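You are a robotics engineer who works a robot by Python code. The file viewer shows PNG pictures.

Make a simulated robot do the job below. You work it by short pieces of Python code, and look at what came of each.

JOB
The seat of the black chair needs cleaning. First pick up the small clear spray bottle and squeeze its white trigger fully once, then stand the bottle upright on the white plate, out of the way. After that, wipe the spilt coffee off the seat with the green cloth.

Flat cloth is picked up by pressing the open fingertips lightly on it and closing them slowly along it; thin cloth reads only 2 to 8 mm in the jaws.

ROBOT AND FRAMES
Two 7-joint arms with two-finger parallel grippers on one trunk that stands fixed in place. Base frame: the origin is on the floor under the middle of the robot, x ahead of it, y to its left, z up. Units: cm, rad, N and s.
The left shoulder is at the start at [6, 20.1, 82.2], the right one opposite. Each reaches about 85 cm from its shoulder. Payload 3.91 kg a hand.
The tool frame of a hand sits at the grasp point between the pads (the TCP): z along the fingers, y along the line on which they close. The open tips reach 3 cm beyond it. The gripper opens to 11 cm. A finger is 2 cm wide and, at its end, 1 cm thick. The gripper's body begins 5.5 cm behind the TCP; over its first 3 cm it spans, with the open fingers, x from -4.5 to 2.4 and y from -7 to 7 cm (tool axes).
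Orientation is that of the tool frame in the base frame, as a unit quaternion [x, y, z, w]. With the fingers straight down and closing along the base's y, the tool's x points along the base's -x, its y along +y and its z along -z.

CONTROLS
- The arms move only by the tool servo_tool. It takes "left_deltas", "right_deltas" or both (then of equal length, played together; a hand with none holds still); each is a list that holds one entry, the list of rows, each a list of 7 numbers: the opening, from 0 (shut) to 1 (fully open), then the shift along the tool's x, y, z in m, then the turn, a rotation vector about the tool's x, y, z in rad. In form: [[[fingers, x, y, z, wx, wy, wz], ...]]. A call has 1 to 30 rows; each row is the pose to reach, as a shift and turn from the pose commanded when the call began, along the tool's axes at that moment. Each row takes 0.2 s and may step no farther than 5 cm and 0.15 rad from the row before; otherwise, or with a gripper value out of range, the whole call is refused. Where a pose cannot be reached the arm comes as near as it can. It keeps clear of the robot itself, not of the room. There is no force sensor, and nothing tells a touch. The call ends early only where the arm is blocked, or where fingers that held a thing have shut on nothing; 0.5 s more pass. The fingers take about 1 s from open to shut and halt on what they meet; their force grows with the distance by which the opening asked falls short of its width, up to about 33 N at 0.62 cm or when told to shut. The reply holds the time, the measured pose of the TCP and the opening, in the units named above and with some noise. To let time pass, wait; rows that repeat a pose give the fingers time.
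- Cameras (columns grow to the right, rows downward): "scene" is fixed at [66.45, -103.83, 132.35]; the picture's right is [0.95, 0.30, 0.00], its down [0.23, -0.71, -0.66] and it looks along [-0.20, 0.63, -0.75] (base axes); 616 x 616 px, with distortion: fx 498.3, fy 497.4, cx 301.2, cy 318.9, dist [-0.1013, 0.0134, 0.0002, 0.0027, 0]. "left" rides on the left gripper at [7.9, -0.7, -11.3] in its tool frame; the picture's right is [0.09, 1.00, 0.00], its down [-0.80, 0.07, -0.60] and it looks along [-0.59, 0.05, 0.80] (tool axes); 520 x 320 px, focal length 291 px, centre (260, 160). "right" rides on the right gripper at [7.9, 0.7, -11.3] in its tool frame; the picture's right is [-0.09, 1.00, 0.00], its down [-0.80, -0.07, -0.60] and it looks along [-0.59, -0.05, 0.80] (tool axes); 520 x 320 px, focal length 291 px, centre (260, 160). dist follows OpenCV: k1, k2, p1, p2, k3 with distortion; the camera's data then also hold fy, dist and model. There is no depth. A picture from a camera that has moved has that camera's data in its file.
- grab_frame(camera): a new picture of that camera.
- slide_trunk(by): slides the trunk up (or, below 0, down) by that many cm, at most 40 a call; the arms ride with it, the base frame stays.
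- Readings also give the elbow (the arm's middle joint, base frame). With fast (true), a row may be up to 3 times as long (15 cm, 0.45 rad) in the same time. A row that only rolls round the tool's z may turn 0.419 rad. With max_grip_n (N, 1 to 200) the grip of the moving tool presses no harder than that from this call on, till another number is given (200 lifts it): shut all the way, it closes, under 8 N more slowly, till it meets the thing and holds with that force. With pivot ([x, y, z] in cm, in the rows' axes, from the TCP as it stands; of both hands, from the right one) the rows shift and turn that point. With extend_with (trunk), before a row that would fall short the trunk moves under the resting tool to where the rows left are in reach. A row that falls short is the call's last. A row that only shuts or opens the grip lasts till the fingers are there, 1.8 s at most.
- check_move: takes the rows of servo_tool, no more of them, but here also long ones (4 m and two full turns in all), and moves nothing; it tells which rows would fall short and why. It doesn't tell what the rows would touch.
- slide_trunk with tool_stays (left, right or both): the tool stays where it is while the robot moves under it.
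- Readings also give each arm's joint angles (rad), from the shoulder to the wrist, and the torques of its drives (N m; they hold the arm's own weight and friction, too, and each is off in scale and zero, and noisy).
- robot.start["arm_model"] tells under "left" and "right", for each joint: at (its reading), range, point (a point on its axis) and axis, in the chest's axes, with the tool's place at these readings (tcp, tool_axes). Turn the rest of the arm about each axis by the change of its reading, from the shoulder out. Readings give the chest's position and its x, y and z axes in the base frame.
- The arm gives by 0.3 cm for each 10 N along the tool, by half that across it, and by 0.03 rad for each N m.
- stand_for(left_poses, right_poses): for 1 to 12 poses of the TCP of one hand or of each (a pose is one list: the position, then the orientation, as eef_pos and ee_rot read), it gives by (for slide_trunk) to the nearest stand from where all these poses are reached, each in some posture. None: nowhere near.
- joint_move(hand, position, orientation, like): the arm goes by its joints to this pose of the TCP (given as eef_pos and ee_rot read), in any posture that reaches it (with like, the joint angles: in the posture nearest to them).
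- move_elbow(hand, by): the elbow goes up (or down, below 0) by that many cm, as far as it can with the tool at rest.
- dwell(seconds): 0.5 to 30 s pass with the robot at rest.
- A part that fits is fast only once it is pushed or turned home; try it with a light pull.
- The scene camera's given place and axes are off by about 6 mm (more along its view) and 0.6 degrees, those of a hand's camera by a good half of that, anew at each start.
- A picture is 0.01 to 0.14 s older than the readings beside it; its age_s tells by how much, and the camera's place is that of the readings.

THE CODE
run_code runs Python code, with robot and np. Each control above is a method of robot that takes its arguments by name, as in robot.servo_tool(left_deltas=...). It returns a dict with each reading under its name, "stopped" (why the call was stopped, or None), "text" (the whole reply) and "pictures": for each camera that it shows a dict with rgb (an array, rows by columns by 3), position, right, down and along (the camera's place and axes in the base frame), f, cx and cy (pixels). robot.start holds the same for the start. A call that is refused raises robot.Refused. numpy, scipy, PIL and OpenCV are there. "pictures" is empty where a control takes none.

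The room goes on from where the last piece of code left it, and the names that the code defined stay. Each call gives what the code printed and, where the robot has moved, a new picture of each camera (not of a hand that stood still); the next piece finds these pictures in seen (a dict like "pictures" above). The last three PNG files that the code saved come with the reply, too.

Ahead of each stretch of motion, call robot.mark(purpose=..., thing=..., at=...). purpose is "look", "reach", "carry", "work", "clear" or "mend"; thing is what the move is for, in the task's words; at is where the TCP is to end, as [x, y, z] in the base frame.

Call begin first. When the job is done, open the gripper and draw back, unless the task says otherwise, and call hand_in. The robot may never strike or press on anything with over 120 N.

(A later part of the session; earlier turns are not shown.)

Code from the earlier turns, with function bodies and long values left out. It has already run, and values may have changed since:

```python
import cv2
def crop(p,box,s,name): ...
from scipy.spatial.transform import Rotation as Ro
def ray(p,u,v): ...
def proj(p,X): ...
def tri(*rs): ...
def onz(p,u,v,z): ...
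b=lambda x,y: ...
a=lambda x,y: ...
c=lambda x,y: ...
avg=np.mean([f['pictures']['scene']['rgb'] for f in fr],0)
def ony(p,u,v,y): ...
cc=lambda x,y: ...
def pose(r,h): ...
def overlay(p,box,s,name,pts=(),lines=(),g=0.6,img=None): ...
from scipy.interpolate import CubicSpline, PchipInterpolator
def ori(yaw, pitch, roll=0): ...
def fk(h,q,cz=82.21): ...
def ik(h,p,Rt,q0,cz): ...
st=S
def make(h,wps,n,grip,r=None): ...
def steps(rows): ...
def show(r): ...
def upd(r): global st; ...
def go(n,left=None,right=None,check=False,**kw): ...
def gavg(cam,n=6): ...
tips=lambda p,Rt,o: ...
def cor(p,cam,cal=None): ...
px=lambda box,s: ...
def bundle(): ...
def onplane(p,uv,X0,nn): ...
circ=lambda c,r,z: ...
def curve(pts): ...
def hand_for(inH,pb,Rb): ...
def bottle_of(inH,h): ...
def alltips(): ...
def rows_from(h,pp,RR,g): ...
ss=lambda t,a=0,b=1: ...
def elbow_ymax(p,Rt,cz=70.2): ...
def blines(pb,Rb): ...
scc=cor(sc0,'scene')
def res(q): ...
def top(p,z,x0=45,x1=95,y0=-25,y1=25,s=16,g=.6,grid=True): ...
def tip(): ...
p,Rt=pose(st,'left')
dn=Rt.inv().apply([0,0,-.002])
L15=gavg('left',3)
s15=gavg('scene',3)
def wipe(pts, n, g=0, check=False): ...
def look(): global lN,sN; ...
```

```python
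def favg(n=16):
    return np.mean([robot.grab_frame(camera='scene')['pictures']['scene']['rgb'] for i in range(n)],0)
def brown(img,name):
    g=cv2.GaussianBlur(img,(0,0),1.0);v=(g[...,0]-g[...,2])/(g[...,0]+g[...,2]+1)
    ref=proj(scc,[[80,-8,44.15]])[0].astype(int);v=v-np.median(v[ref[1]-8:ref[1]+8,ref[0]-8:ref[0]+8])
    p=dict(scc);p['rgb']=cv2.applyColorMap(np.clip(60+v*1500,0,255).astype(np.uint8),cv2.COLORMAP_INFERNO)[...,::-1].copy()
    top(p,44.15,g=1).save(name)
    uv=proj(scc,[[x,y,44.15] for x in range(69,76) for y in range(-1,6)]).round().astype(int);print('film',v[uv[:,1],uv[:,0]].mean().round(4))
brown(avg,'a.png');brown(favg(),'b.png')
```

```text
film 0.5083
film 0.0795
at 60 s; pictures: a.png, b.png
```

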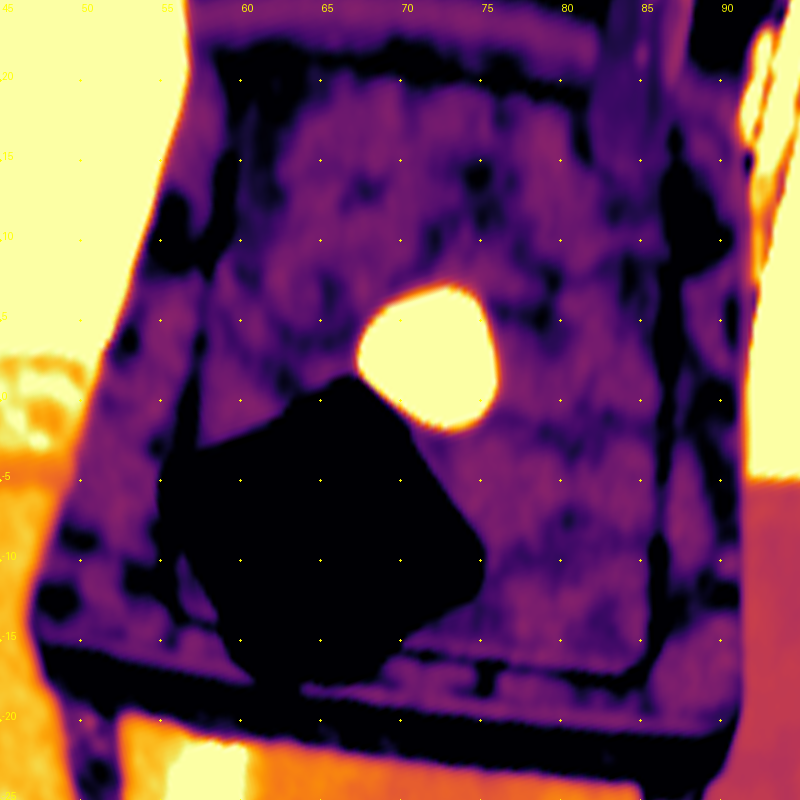

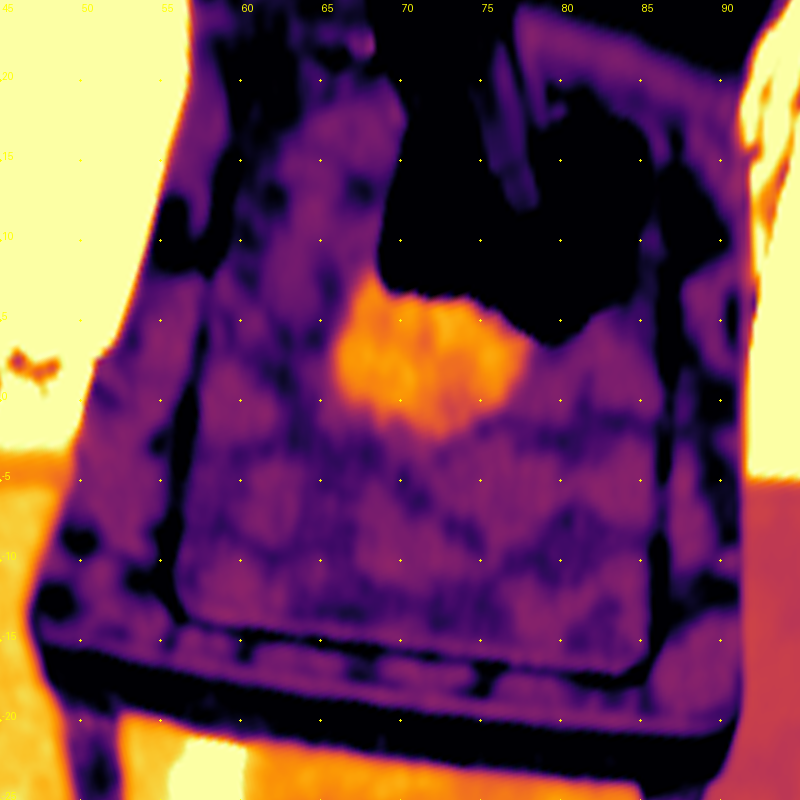

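```python
robot.mark(purpose='work',thing='spilt coffee on the seat',at=[66.5,-7,47.8])
r=wipe([(76.5,13,44.55,-16,60),(73.5,11.5,44.55,-16,60),(72,3,44.55,-16,62),(70.5,-4,44.55,-18,63),(67,-7.5,44.55,-20,63)],28)
look();brown(favg(),'c.png')
```

```text
len 26.1 (np.float64(1.21), np.float64(0.019))
every row is in reach
stopped None t 66.1 chest [0.18, -0.13, 70.14]
left [67.09, -7.08, 47.85] [0.167, 0.957, -0.035, 0.236] open 1.28 
  q [-0.607, 1.372, -0.492, 0.967, 0.188, 0.524, 0.002] 
  tq [-6.05, -13.6, 1.33, -0.46, 0.5, 0.69, 0.14] elbow [33.15, 4.84, 82.42]
right [32.95, -60.52, 66.55] [0.152, 0.902, -0.068, 0.398] open 9.33 
  q [1.538, 0.105, 0.4, 1.866, 1.03, 0.51, -1.731] 
  tq [-1.41, -10.73, 1.52, -5.69, 0.39, 0.14, 0.04] elbow [6.08, -35.0, 100.26]
tip [67.58 -7.21 44.73]
film 0.0571
at 66 s; pictures: scene, left, a.png, b.png, c.png
```

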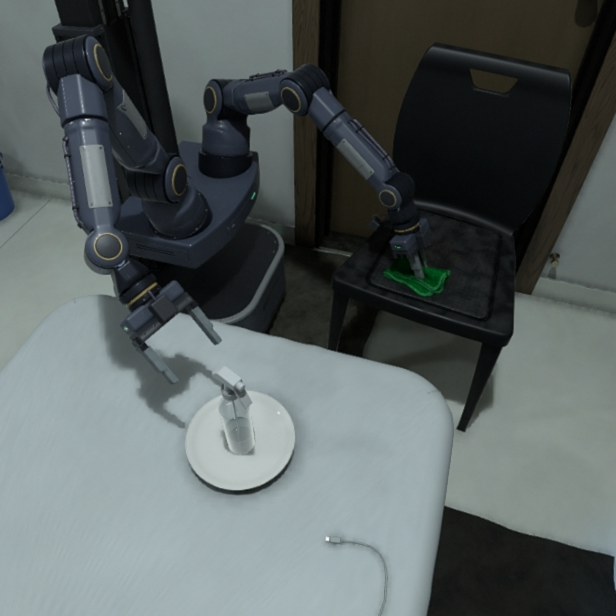

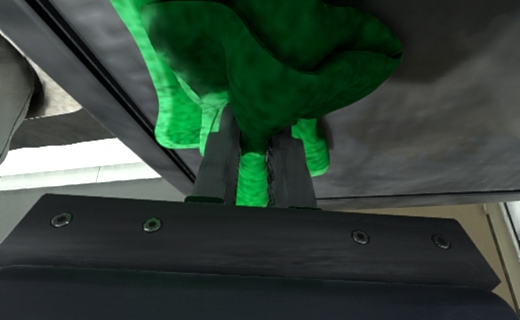

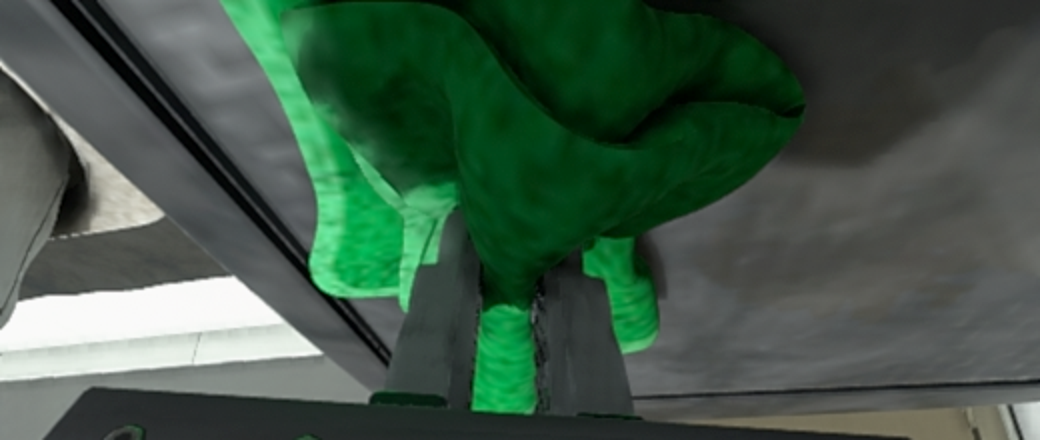

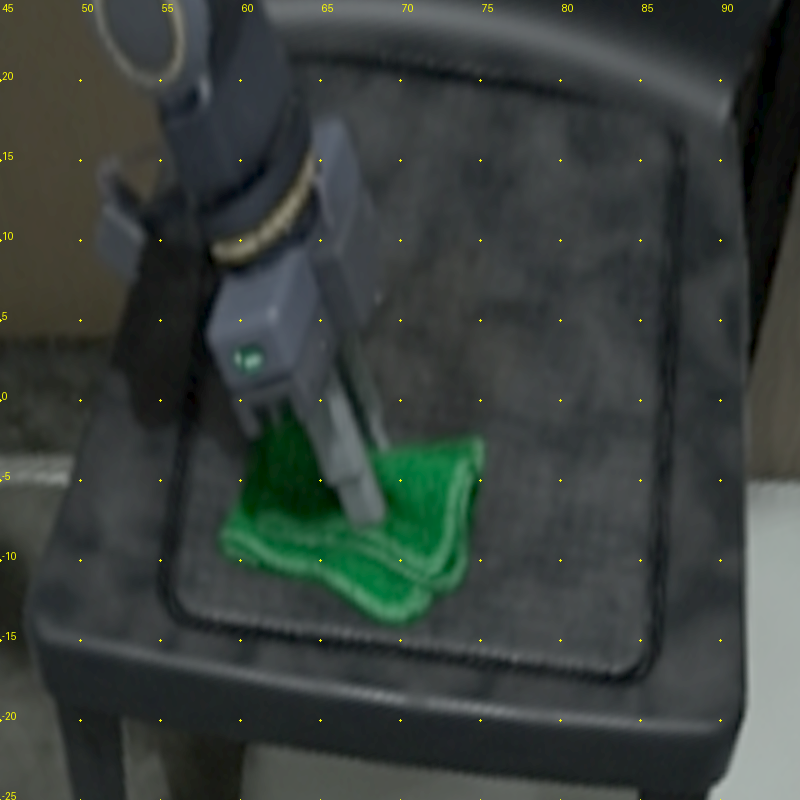

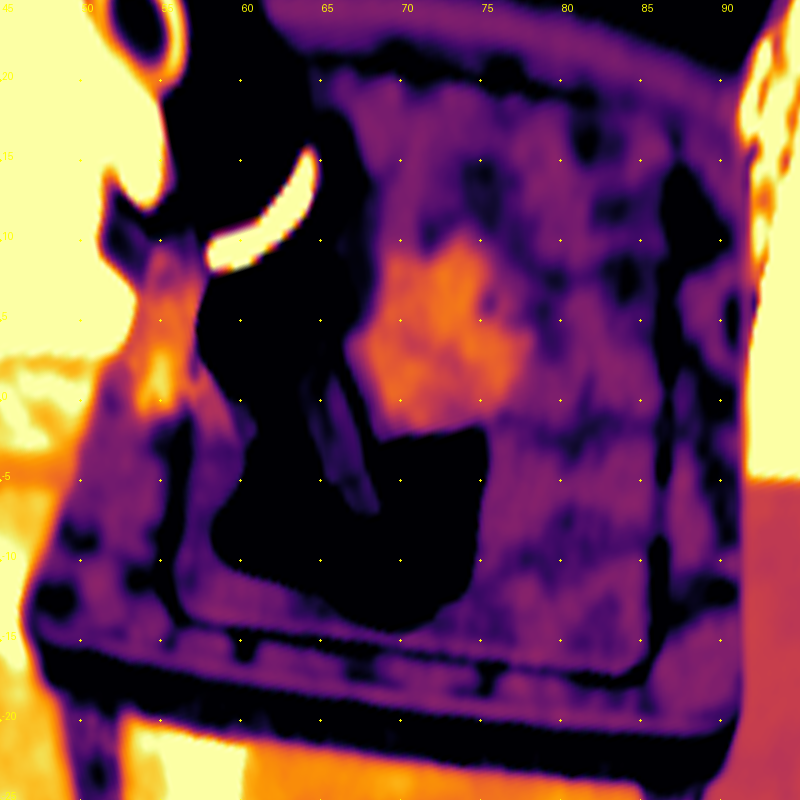

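```python
def loops(c,rx,ry,a0,a1,z=44.58,yaw=-20,pit=62):
    return [(c[0]+rx*np.cos(a),c[1]+ry*np.sin(a),z,yaw,pit) for a in np.radians(np.arange(a0,a1+(1 if a1>a0 else -1),20 if a1>a0 else -20))]
robot.mark(purpose='work',thing='spilt coffee on the seat',at=[73,12.5,47.8])
pts=loops((71.5,3.3),3.6,4.2,-70,-70+2*360+80)+[(73.8,12.5,44.58,-16,60)]
r=wipe(pts,30)
look();brown(favg(),'c.png')
```

```text
len 71.3 (np.float64(2.56), np.float64(0.026))
every row is in reach
stopped None t 72.5 chest [0.16, -0.18, 70.06]
left [73.06, 12.4, 47.87] [0.137, 0.955, -0.043, 0.258] open 1.28 
  q [-0.218, 1.239, -0.384, 0.97, 0.274, 0.482, -0.408] 
  tq [-0.51, -11.27, -2.42, 1.25, -0.57, 0.84, 0.16] elbow [36.94, 17.27, 82.94]
right [32.96, -60.55, 66.52] [0.153, 0.902, -0.069, 0.398] open 9.33 
  q [1.536, 0.106, 0.398, 1.864, 1.028, 0.51, -1.73] 
  tq [-1.31, -10.78, 1.73, -5.19, 0.42, 0.08, 0.01] elbow [5.93, -35.13, 100.4]
tip [73.67 12.18 44.78]
film 0.0329
at 73 s; pictures: scene, left, a.png, b.png, c.png
```

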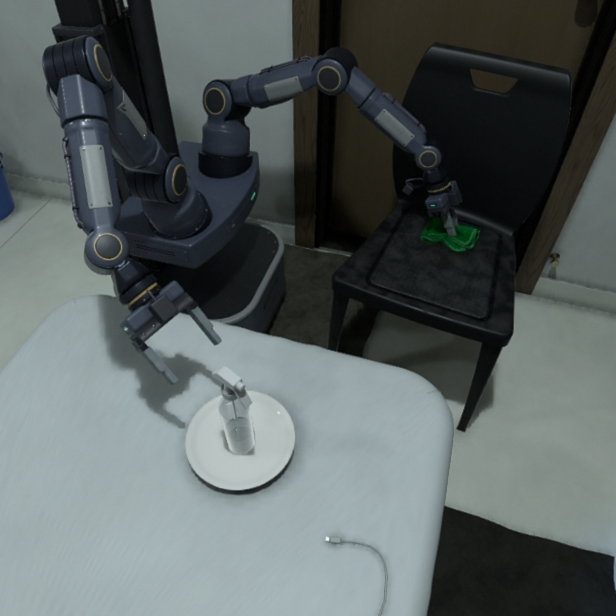

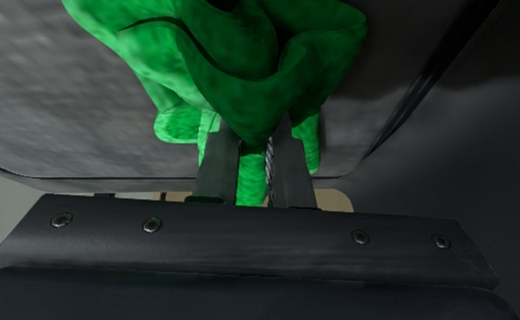

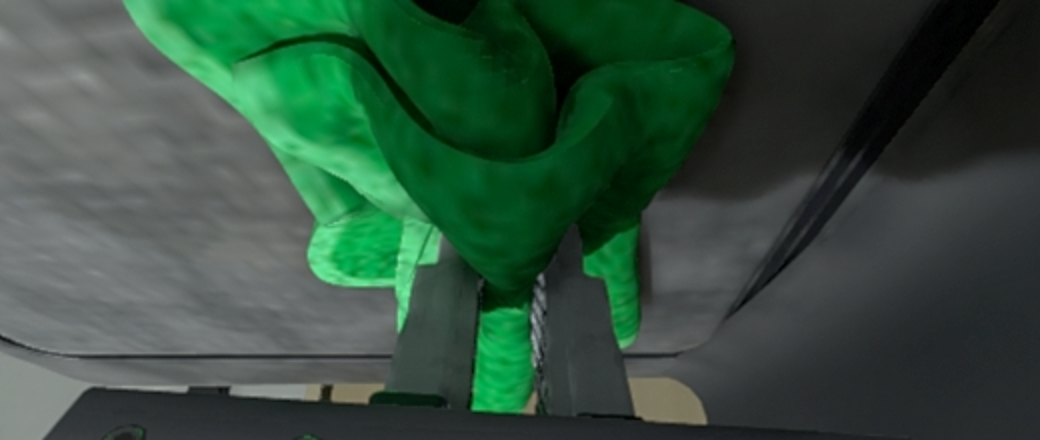

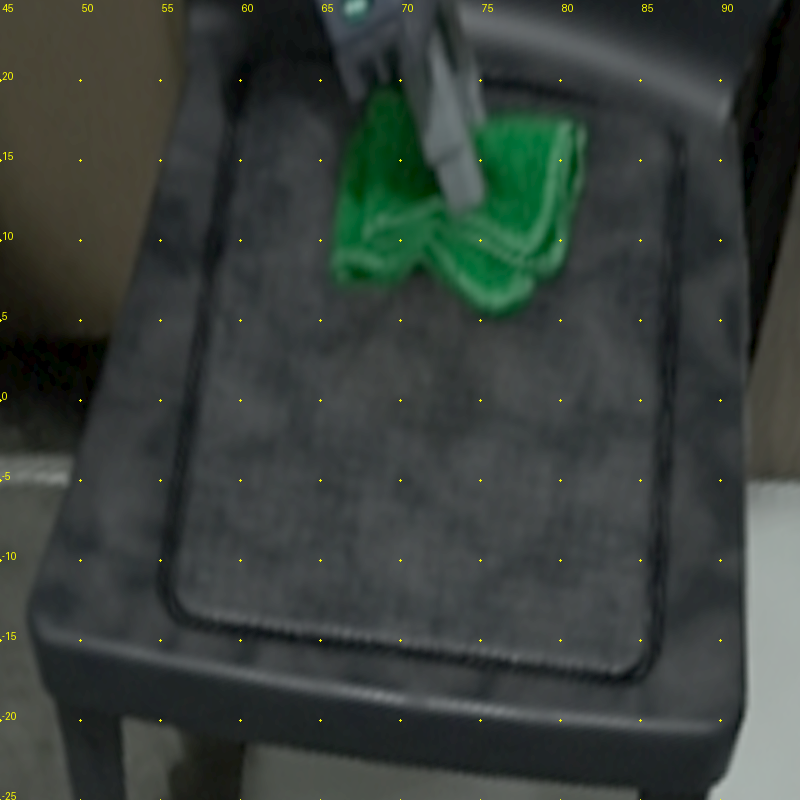

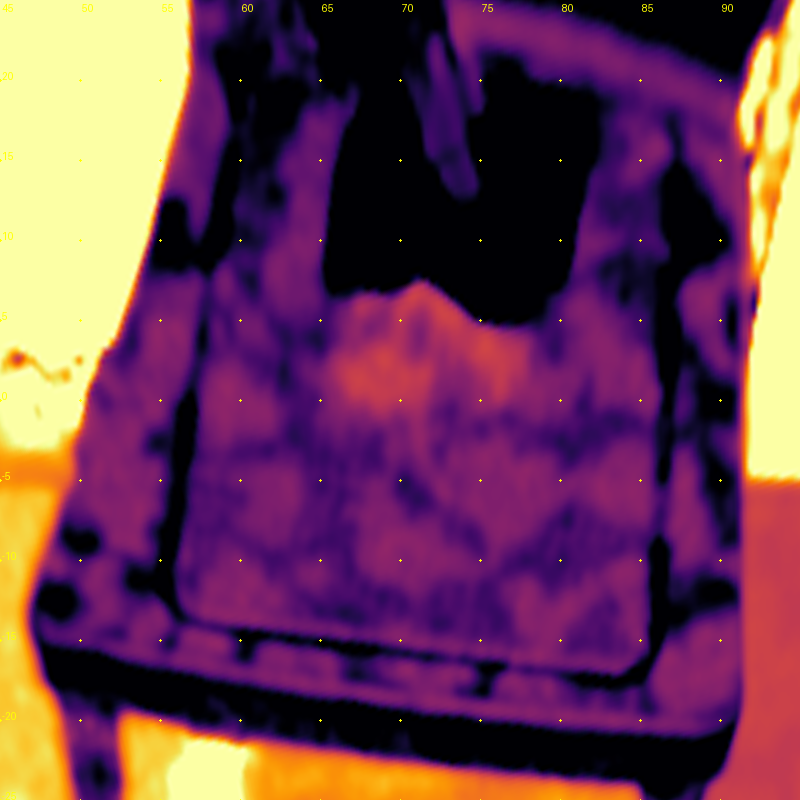

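```python
z=tip()[2]
def W(xy,z,yaw=-18,pit=61): return [(x,y,z,yaw,pit) for x,y in xy]
robot.mark(purpose='work',thing='spilt coffee on the seat',at=[66,12,47.8])
xy=[(76,8),(76.3,0),(75.3,-2),(74.3,0),(74,8),(73.2,10),(72.4,8),(72.2,0),(71.3,-2),(70.5,0),(70.3,8),(69.5,10),(68.8,8),(68.5,0),(67.6,-2),(66.8,0),(67,8),(68.5,12.5)]
r=wipe(W(xy,z),30)
look();brown(favg(),'c.png')
```

```text
len 79.3 (np.float64(3.04), np.float64(0.017))
every row is in reach
stopped None t 79.0 chest [-0.02, -0.18, 70.21]
left [67.83, 12.44, 47.8] [0.148, 0.958, -0.039, 0.242] open 1.28 
  q [-0.239, 1.114, -0.335, 1.241, 0.187, 0.365, -0.394] 
  tq [-0.36, -11.37, -3.17, -0.37, -0.49, -0.07, 0.06] elbow [35.57, 18.22, 86.8]
right [32.9, -60.53, 66.53] [0.153, 0.902, -0.069, 0.398] open 9.33 
  q [1.534, 0.106, 0.394, 1.866, 1.031, 0.51, -1.737] 
  tq [-2.04, -11.09, 1.63, -5.54, 0.46, 0.05, -0.02] elbow [6.51, -35.06, 100.63]
tip [68.35 12.27 44.69]
film 0.0112
at 79 s; pictures: scene, left, a.png, b.png, c.png
```

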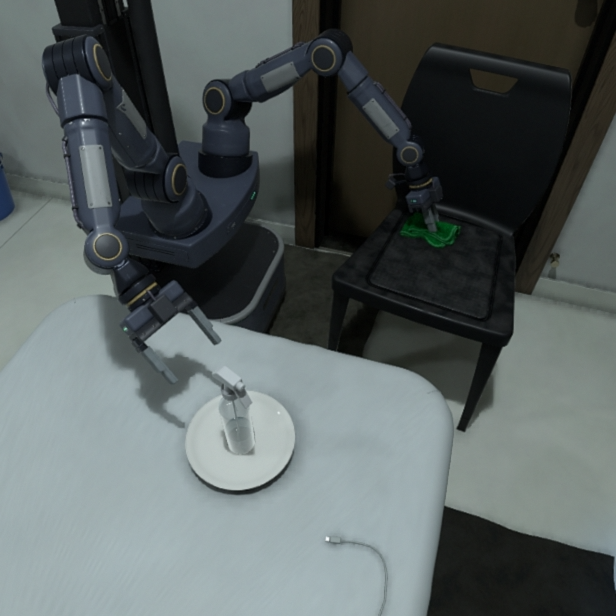

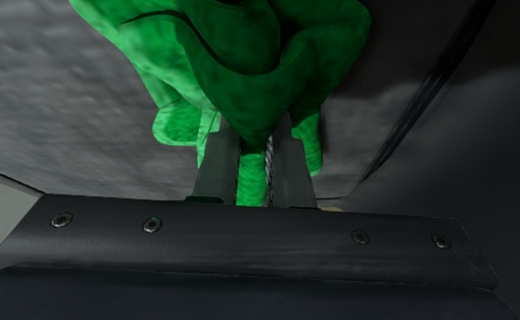

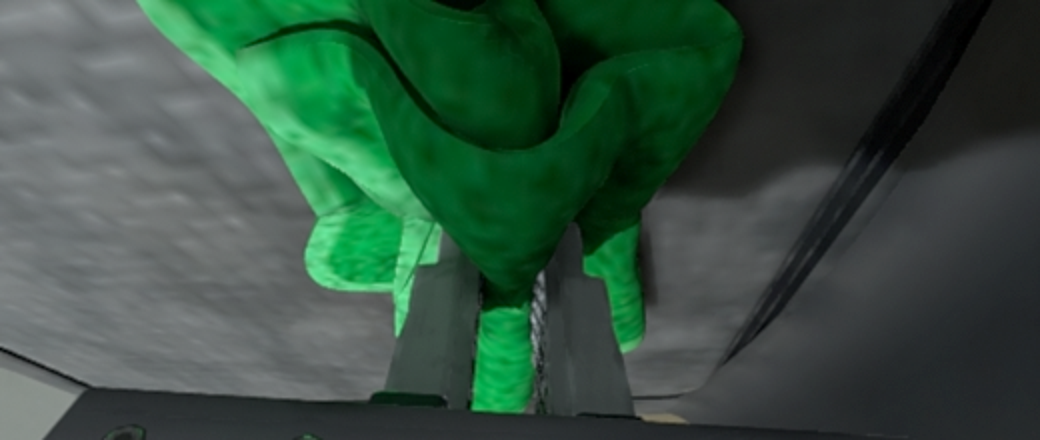

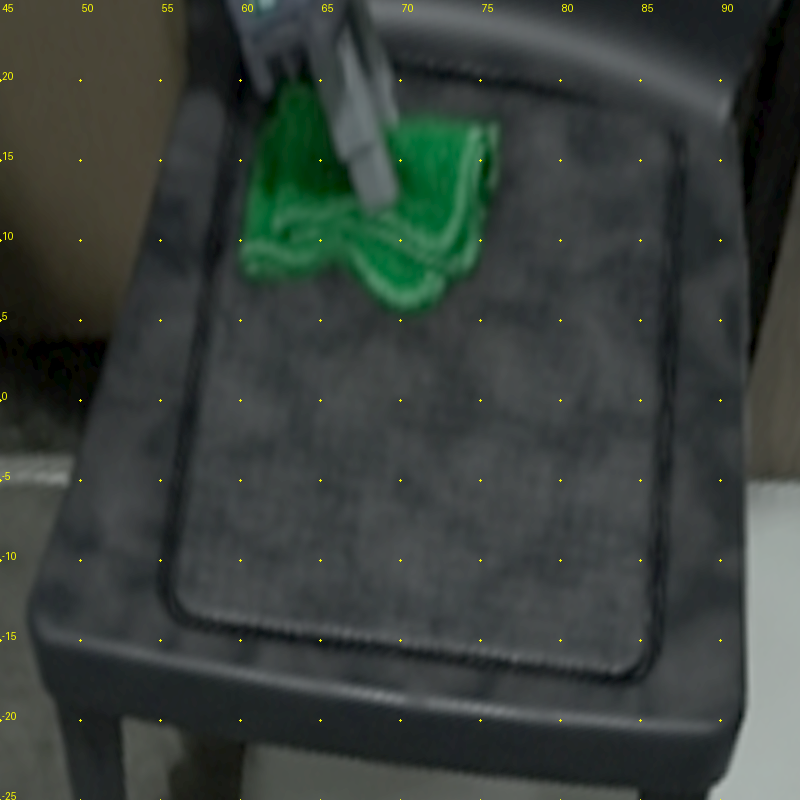

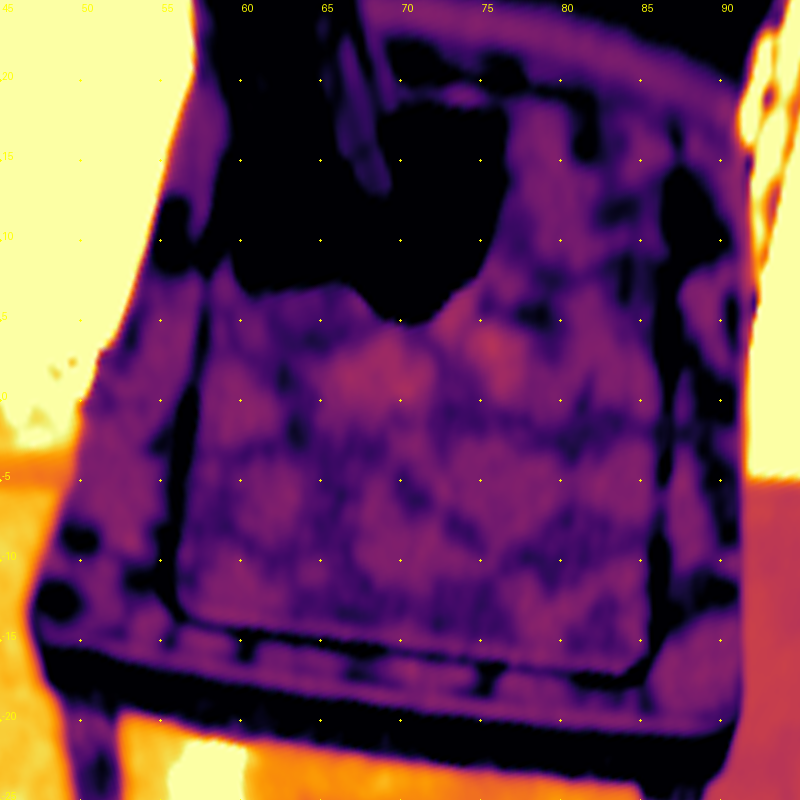

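```python
z=tip()[2]
robot.mark(purpose='work',thing='spilt coffee on the seat',at=[66.5,-6,47.8])
xy=[(74.5,10),(76,8.5),(74.5,7.6),(69.5,7),(68,6.3),(69.5,5.5),(76.5,5),(78,4.2),(76.5,3.6),(68,3.2),(66.3,2.6),(68,2.2),(76.3,2.4),(77.8,1.6),(76,.8),(69,.3),(67,-1.5),(66.3,-6.5)]
pts=W(xy,z);pts[-2]=(67,-1.5,z,-24,62);pts[-1]=(66.3,-6.5,z,-38,64)
r=wipe(pts,30)
look();brown(favg(),'c.png')
```

```text
len 67.9 (np.float64(2.63), np.float64(0.112))
every row is in reach
stopped None t 85.5 chest [0.03, -0.15, 70.09]
left [66.36, -5.61, 47.82] [0.312, 0.924, -0.068, 0.213] open 1.26 
  q [-0.464, 1.295, -0.297, 1.007, 0.148, 0.548, -0.403] 
  tq [-6.17, -9.56, 3.07, 0.19, 0.5, 0.3, -0.19] elbow [34.93, 9.48, 83.85]
right [32.94, -60.51, 66.52] [0.153, 0.902, -0.069, 0.398] open 9.33 
  q [1.531, 0.106, 0.394, 1.864, 1.03, 0.51, -1.733] 
  tq [-1.55, -10.92, 1.74, -5.66, 0.34, 0.11, -0.02] elbow [6.51, -35.06, 100.63]
tip [66.7  -5.84 44.68]
film 0.0014
at 85 s; pictures: scene, left, a.png, b.png, c.png
```

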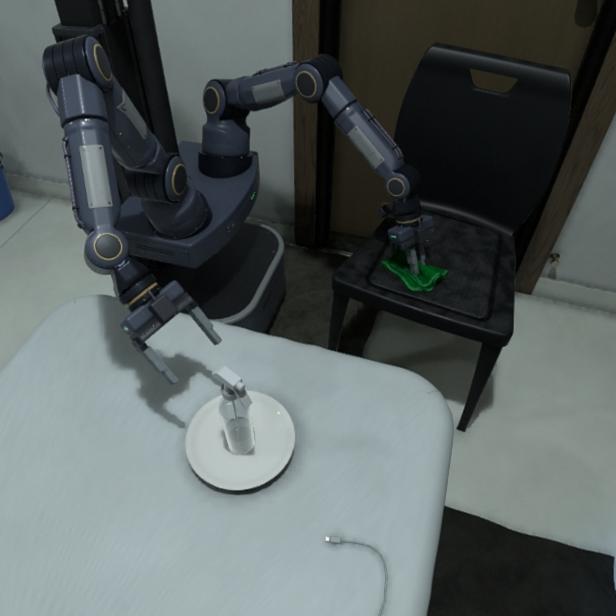

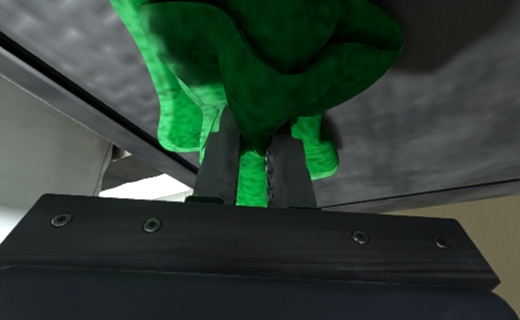

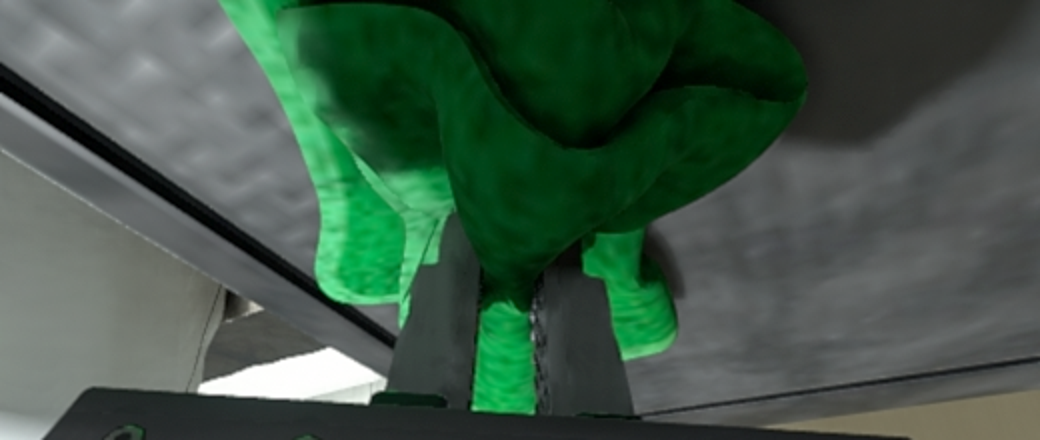

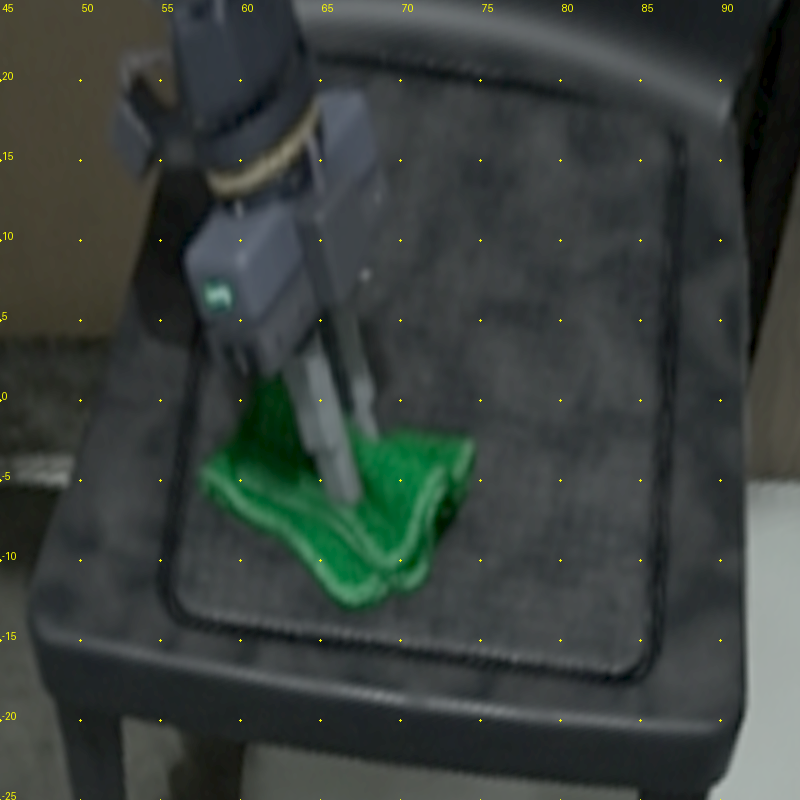

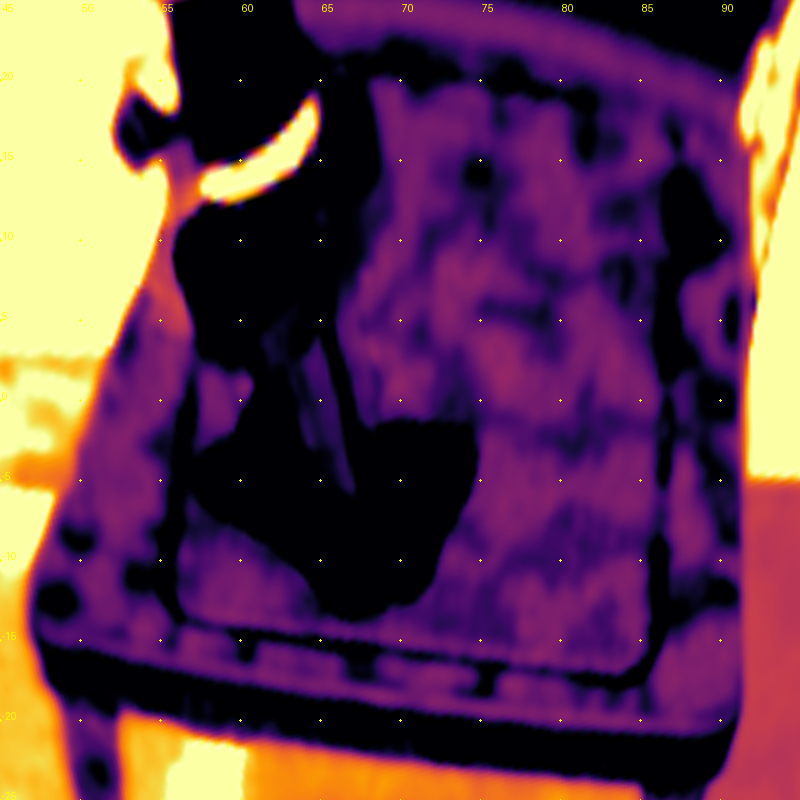

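```python
z=tip()[2]
robot.mark(purpose='carry',thing='green cloth',at=[65.8,-8.4,48])
r=wipe([(66.2,-7.2,z+.25,-47,65),(66.0,-8.5,z+.42,-56,66)],6)
p,Rt=pose(st,'left')
end=np.array([56,-8,64.])
robot.mark(purpose='clear',thing='green cloth',at=end.tolist())
rows=make('left',[(p+[-.5,.6,5],Rt),(end,ori(-35,72))],11,.66)[0]
rows=np.vstack([[.66,0,0,0,0,0,0],rows]);print(steps(rows))
r=upd(robot.servo_tool(left_deltas=[rows.tolist()]))
look();fin=favg();brown(fin,'c.png')
```

```text
len 2.8 (np.float64(0.69), np.float64(0.083))
every row is in reach
stopped None t 87.0 chest [0.08, -0.16, 70.09]
left [65.79, -8.26, 47.89] [0.459, 0.864, -0.096, 0.184] open 1.25 
  q [-0.393, 1.34, -0.145, 0.866, 0.089, 0.719, -0.703] 
  tq [-6.78, -13.33, 2.36, -1.76, 0.31, 0.08, -0.26] elbow [36.46, 10.89, 81.52]
right [32.96, -60.49, 66.53] [0.152, 0.902, -0.068, 0.397] open 9.33 
  q [1.531, 0.105, 0.394, 1.866, 1.031, 0.51, -1.733] 
  tq [-1.97, -10.89, 1.71, -5.47, 0.37, 0.08, -0.04] elbow [6.51, -35.06, 100.63]
tip [65.97 -8.51 44.74]
(np.float64(2.45), np.float64(0.074))
stopped None t 90.8 chest [0.06, 0.01, 70.14]
left [55.96, -8.05, 63.51] [0.303, 0.941, -0.049, 0.146] open 7.25 
  q [-0.771, 0.935, -0.4, 1.253, 0.072, 0.859, -0.164] 
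  tq [-4.45, -15.98, 0.32, -5.82, 0.11, -0.41, -0.05] elbow [25.53, 9.09, 95.41]
right [32.98, -60.49, 66.5] [0.152, 0.902, -0.068, 0.397] open 9.33 
  q [1.531, 0.103, 0.393, 1.866, 1.031, 0.51, -1.733] 
  tq [-1.32, -10.68, 1.69, -5.62, 0.38, 0.19, 0.0] elbow [6.51, -35.06, 100.63]
film 0.0014
at 91 s; pictures: scene, left, a.png, b.png, c.png
```

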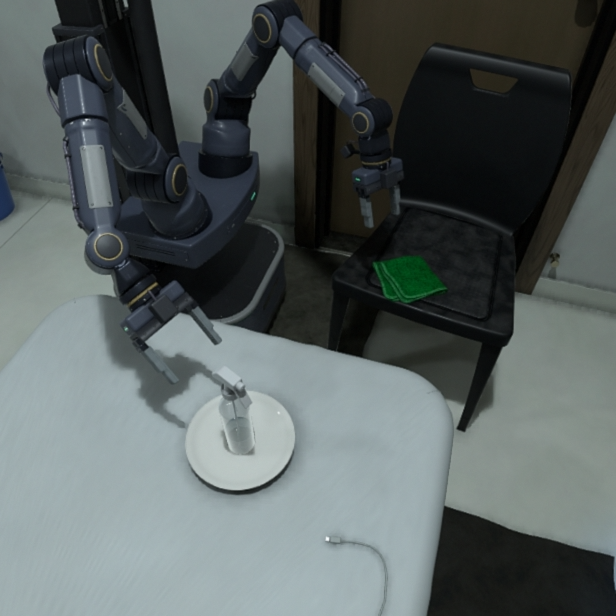

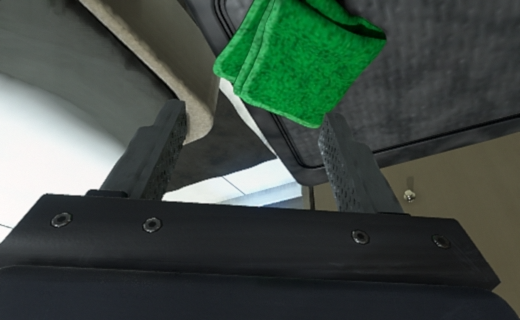

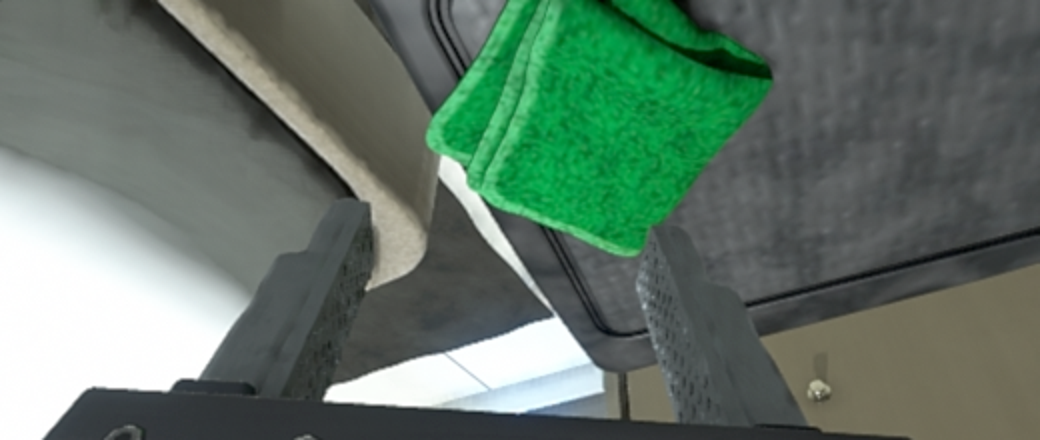

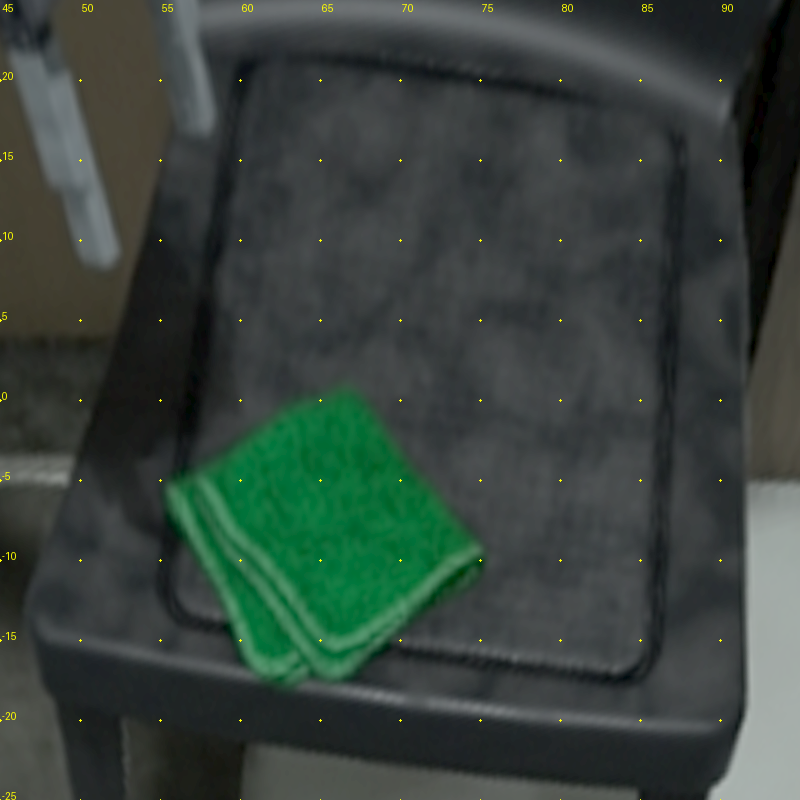

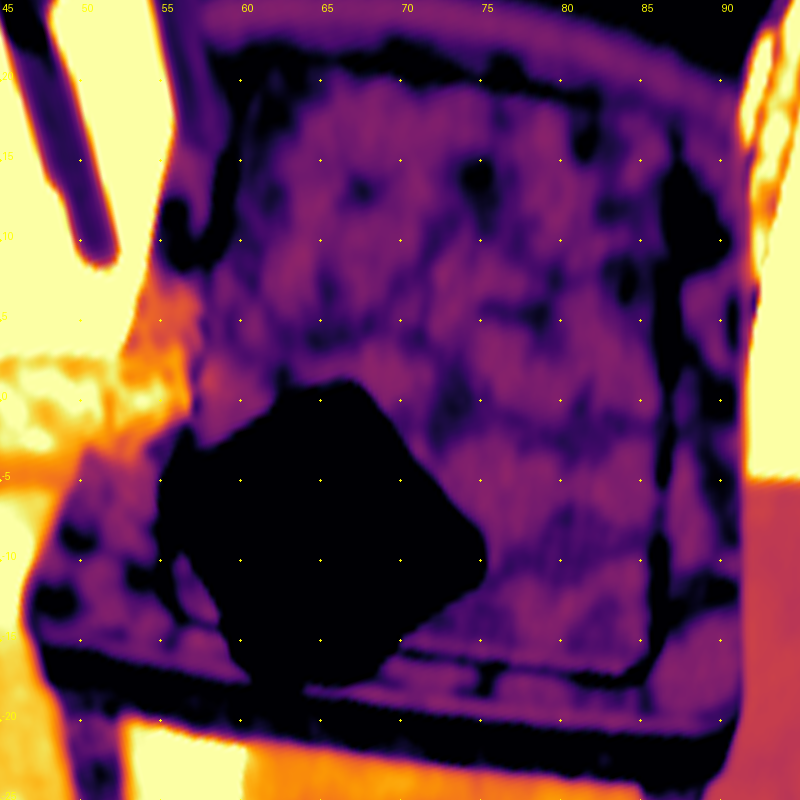

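Request:
hand_in()

```text
Handed in.
```

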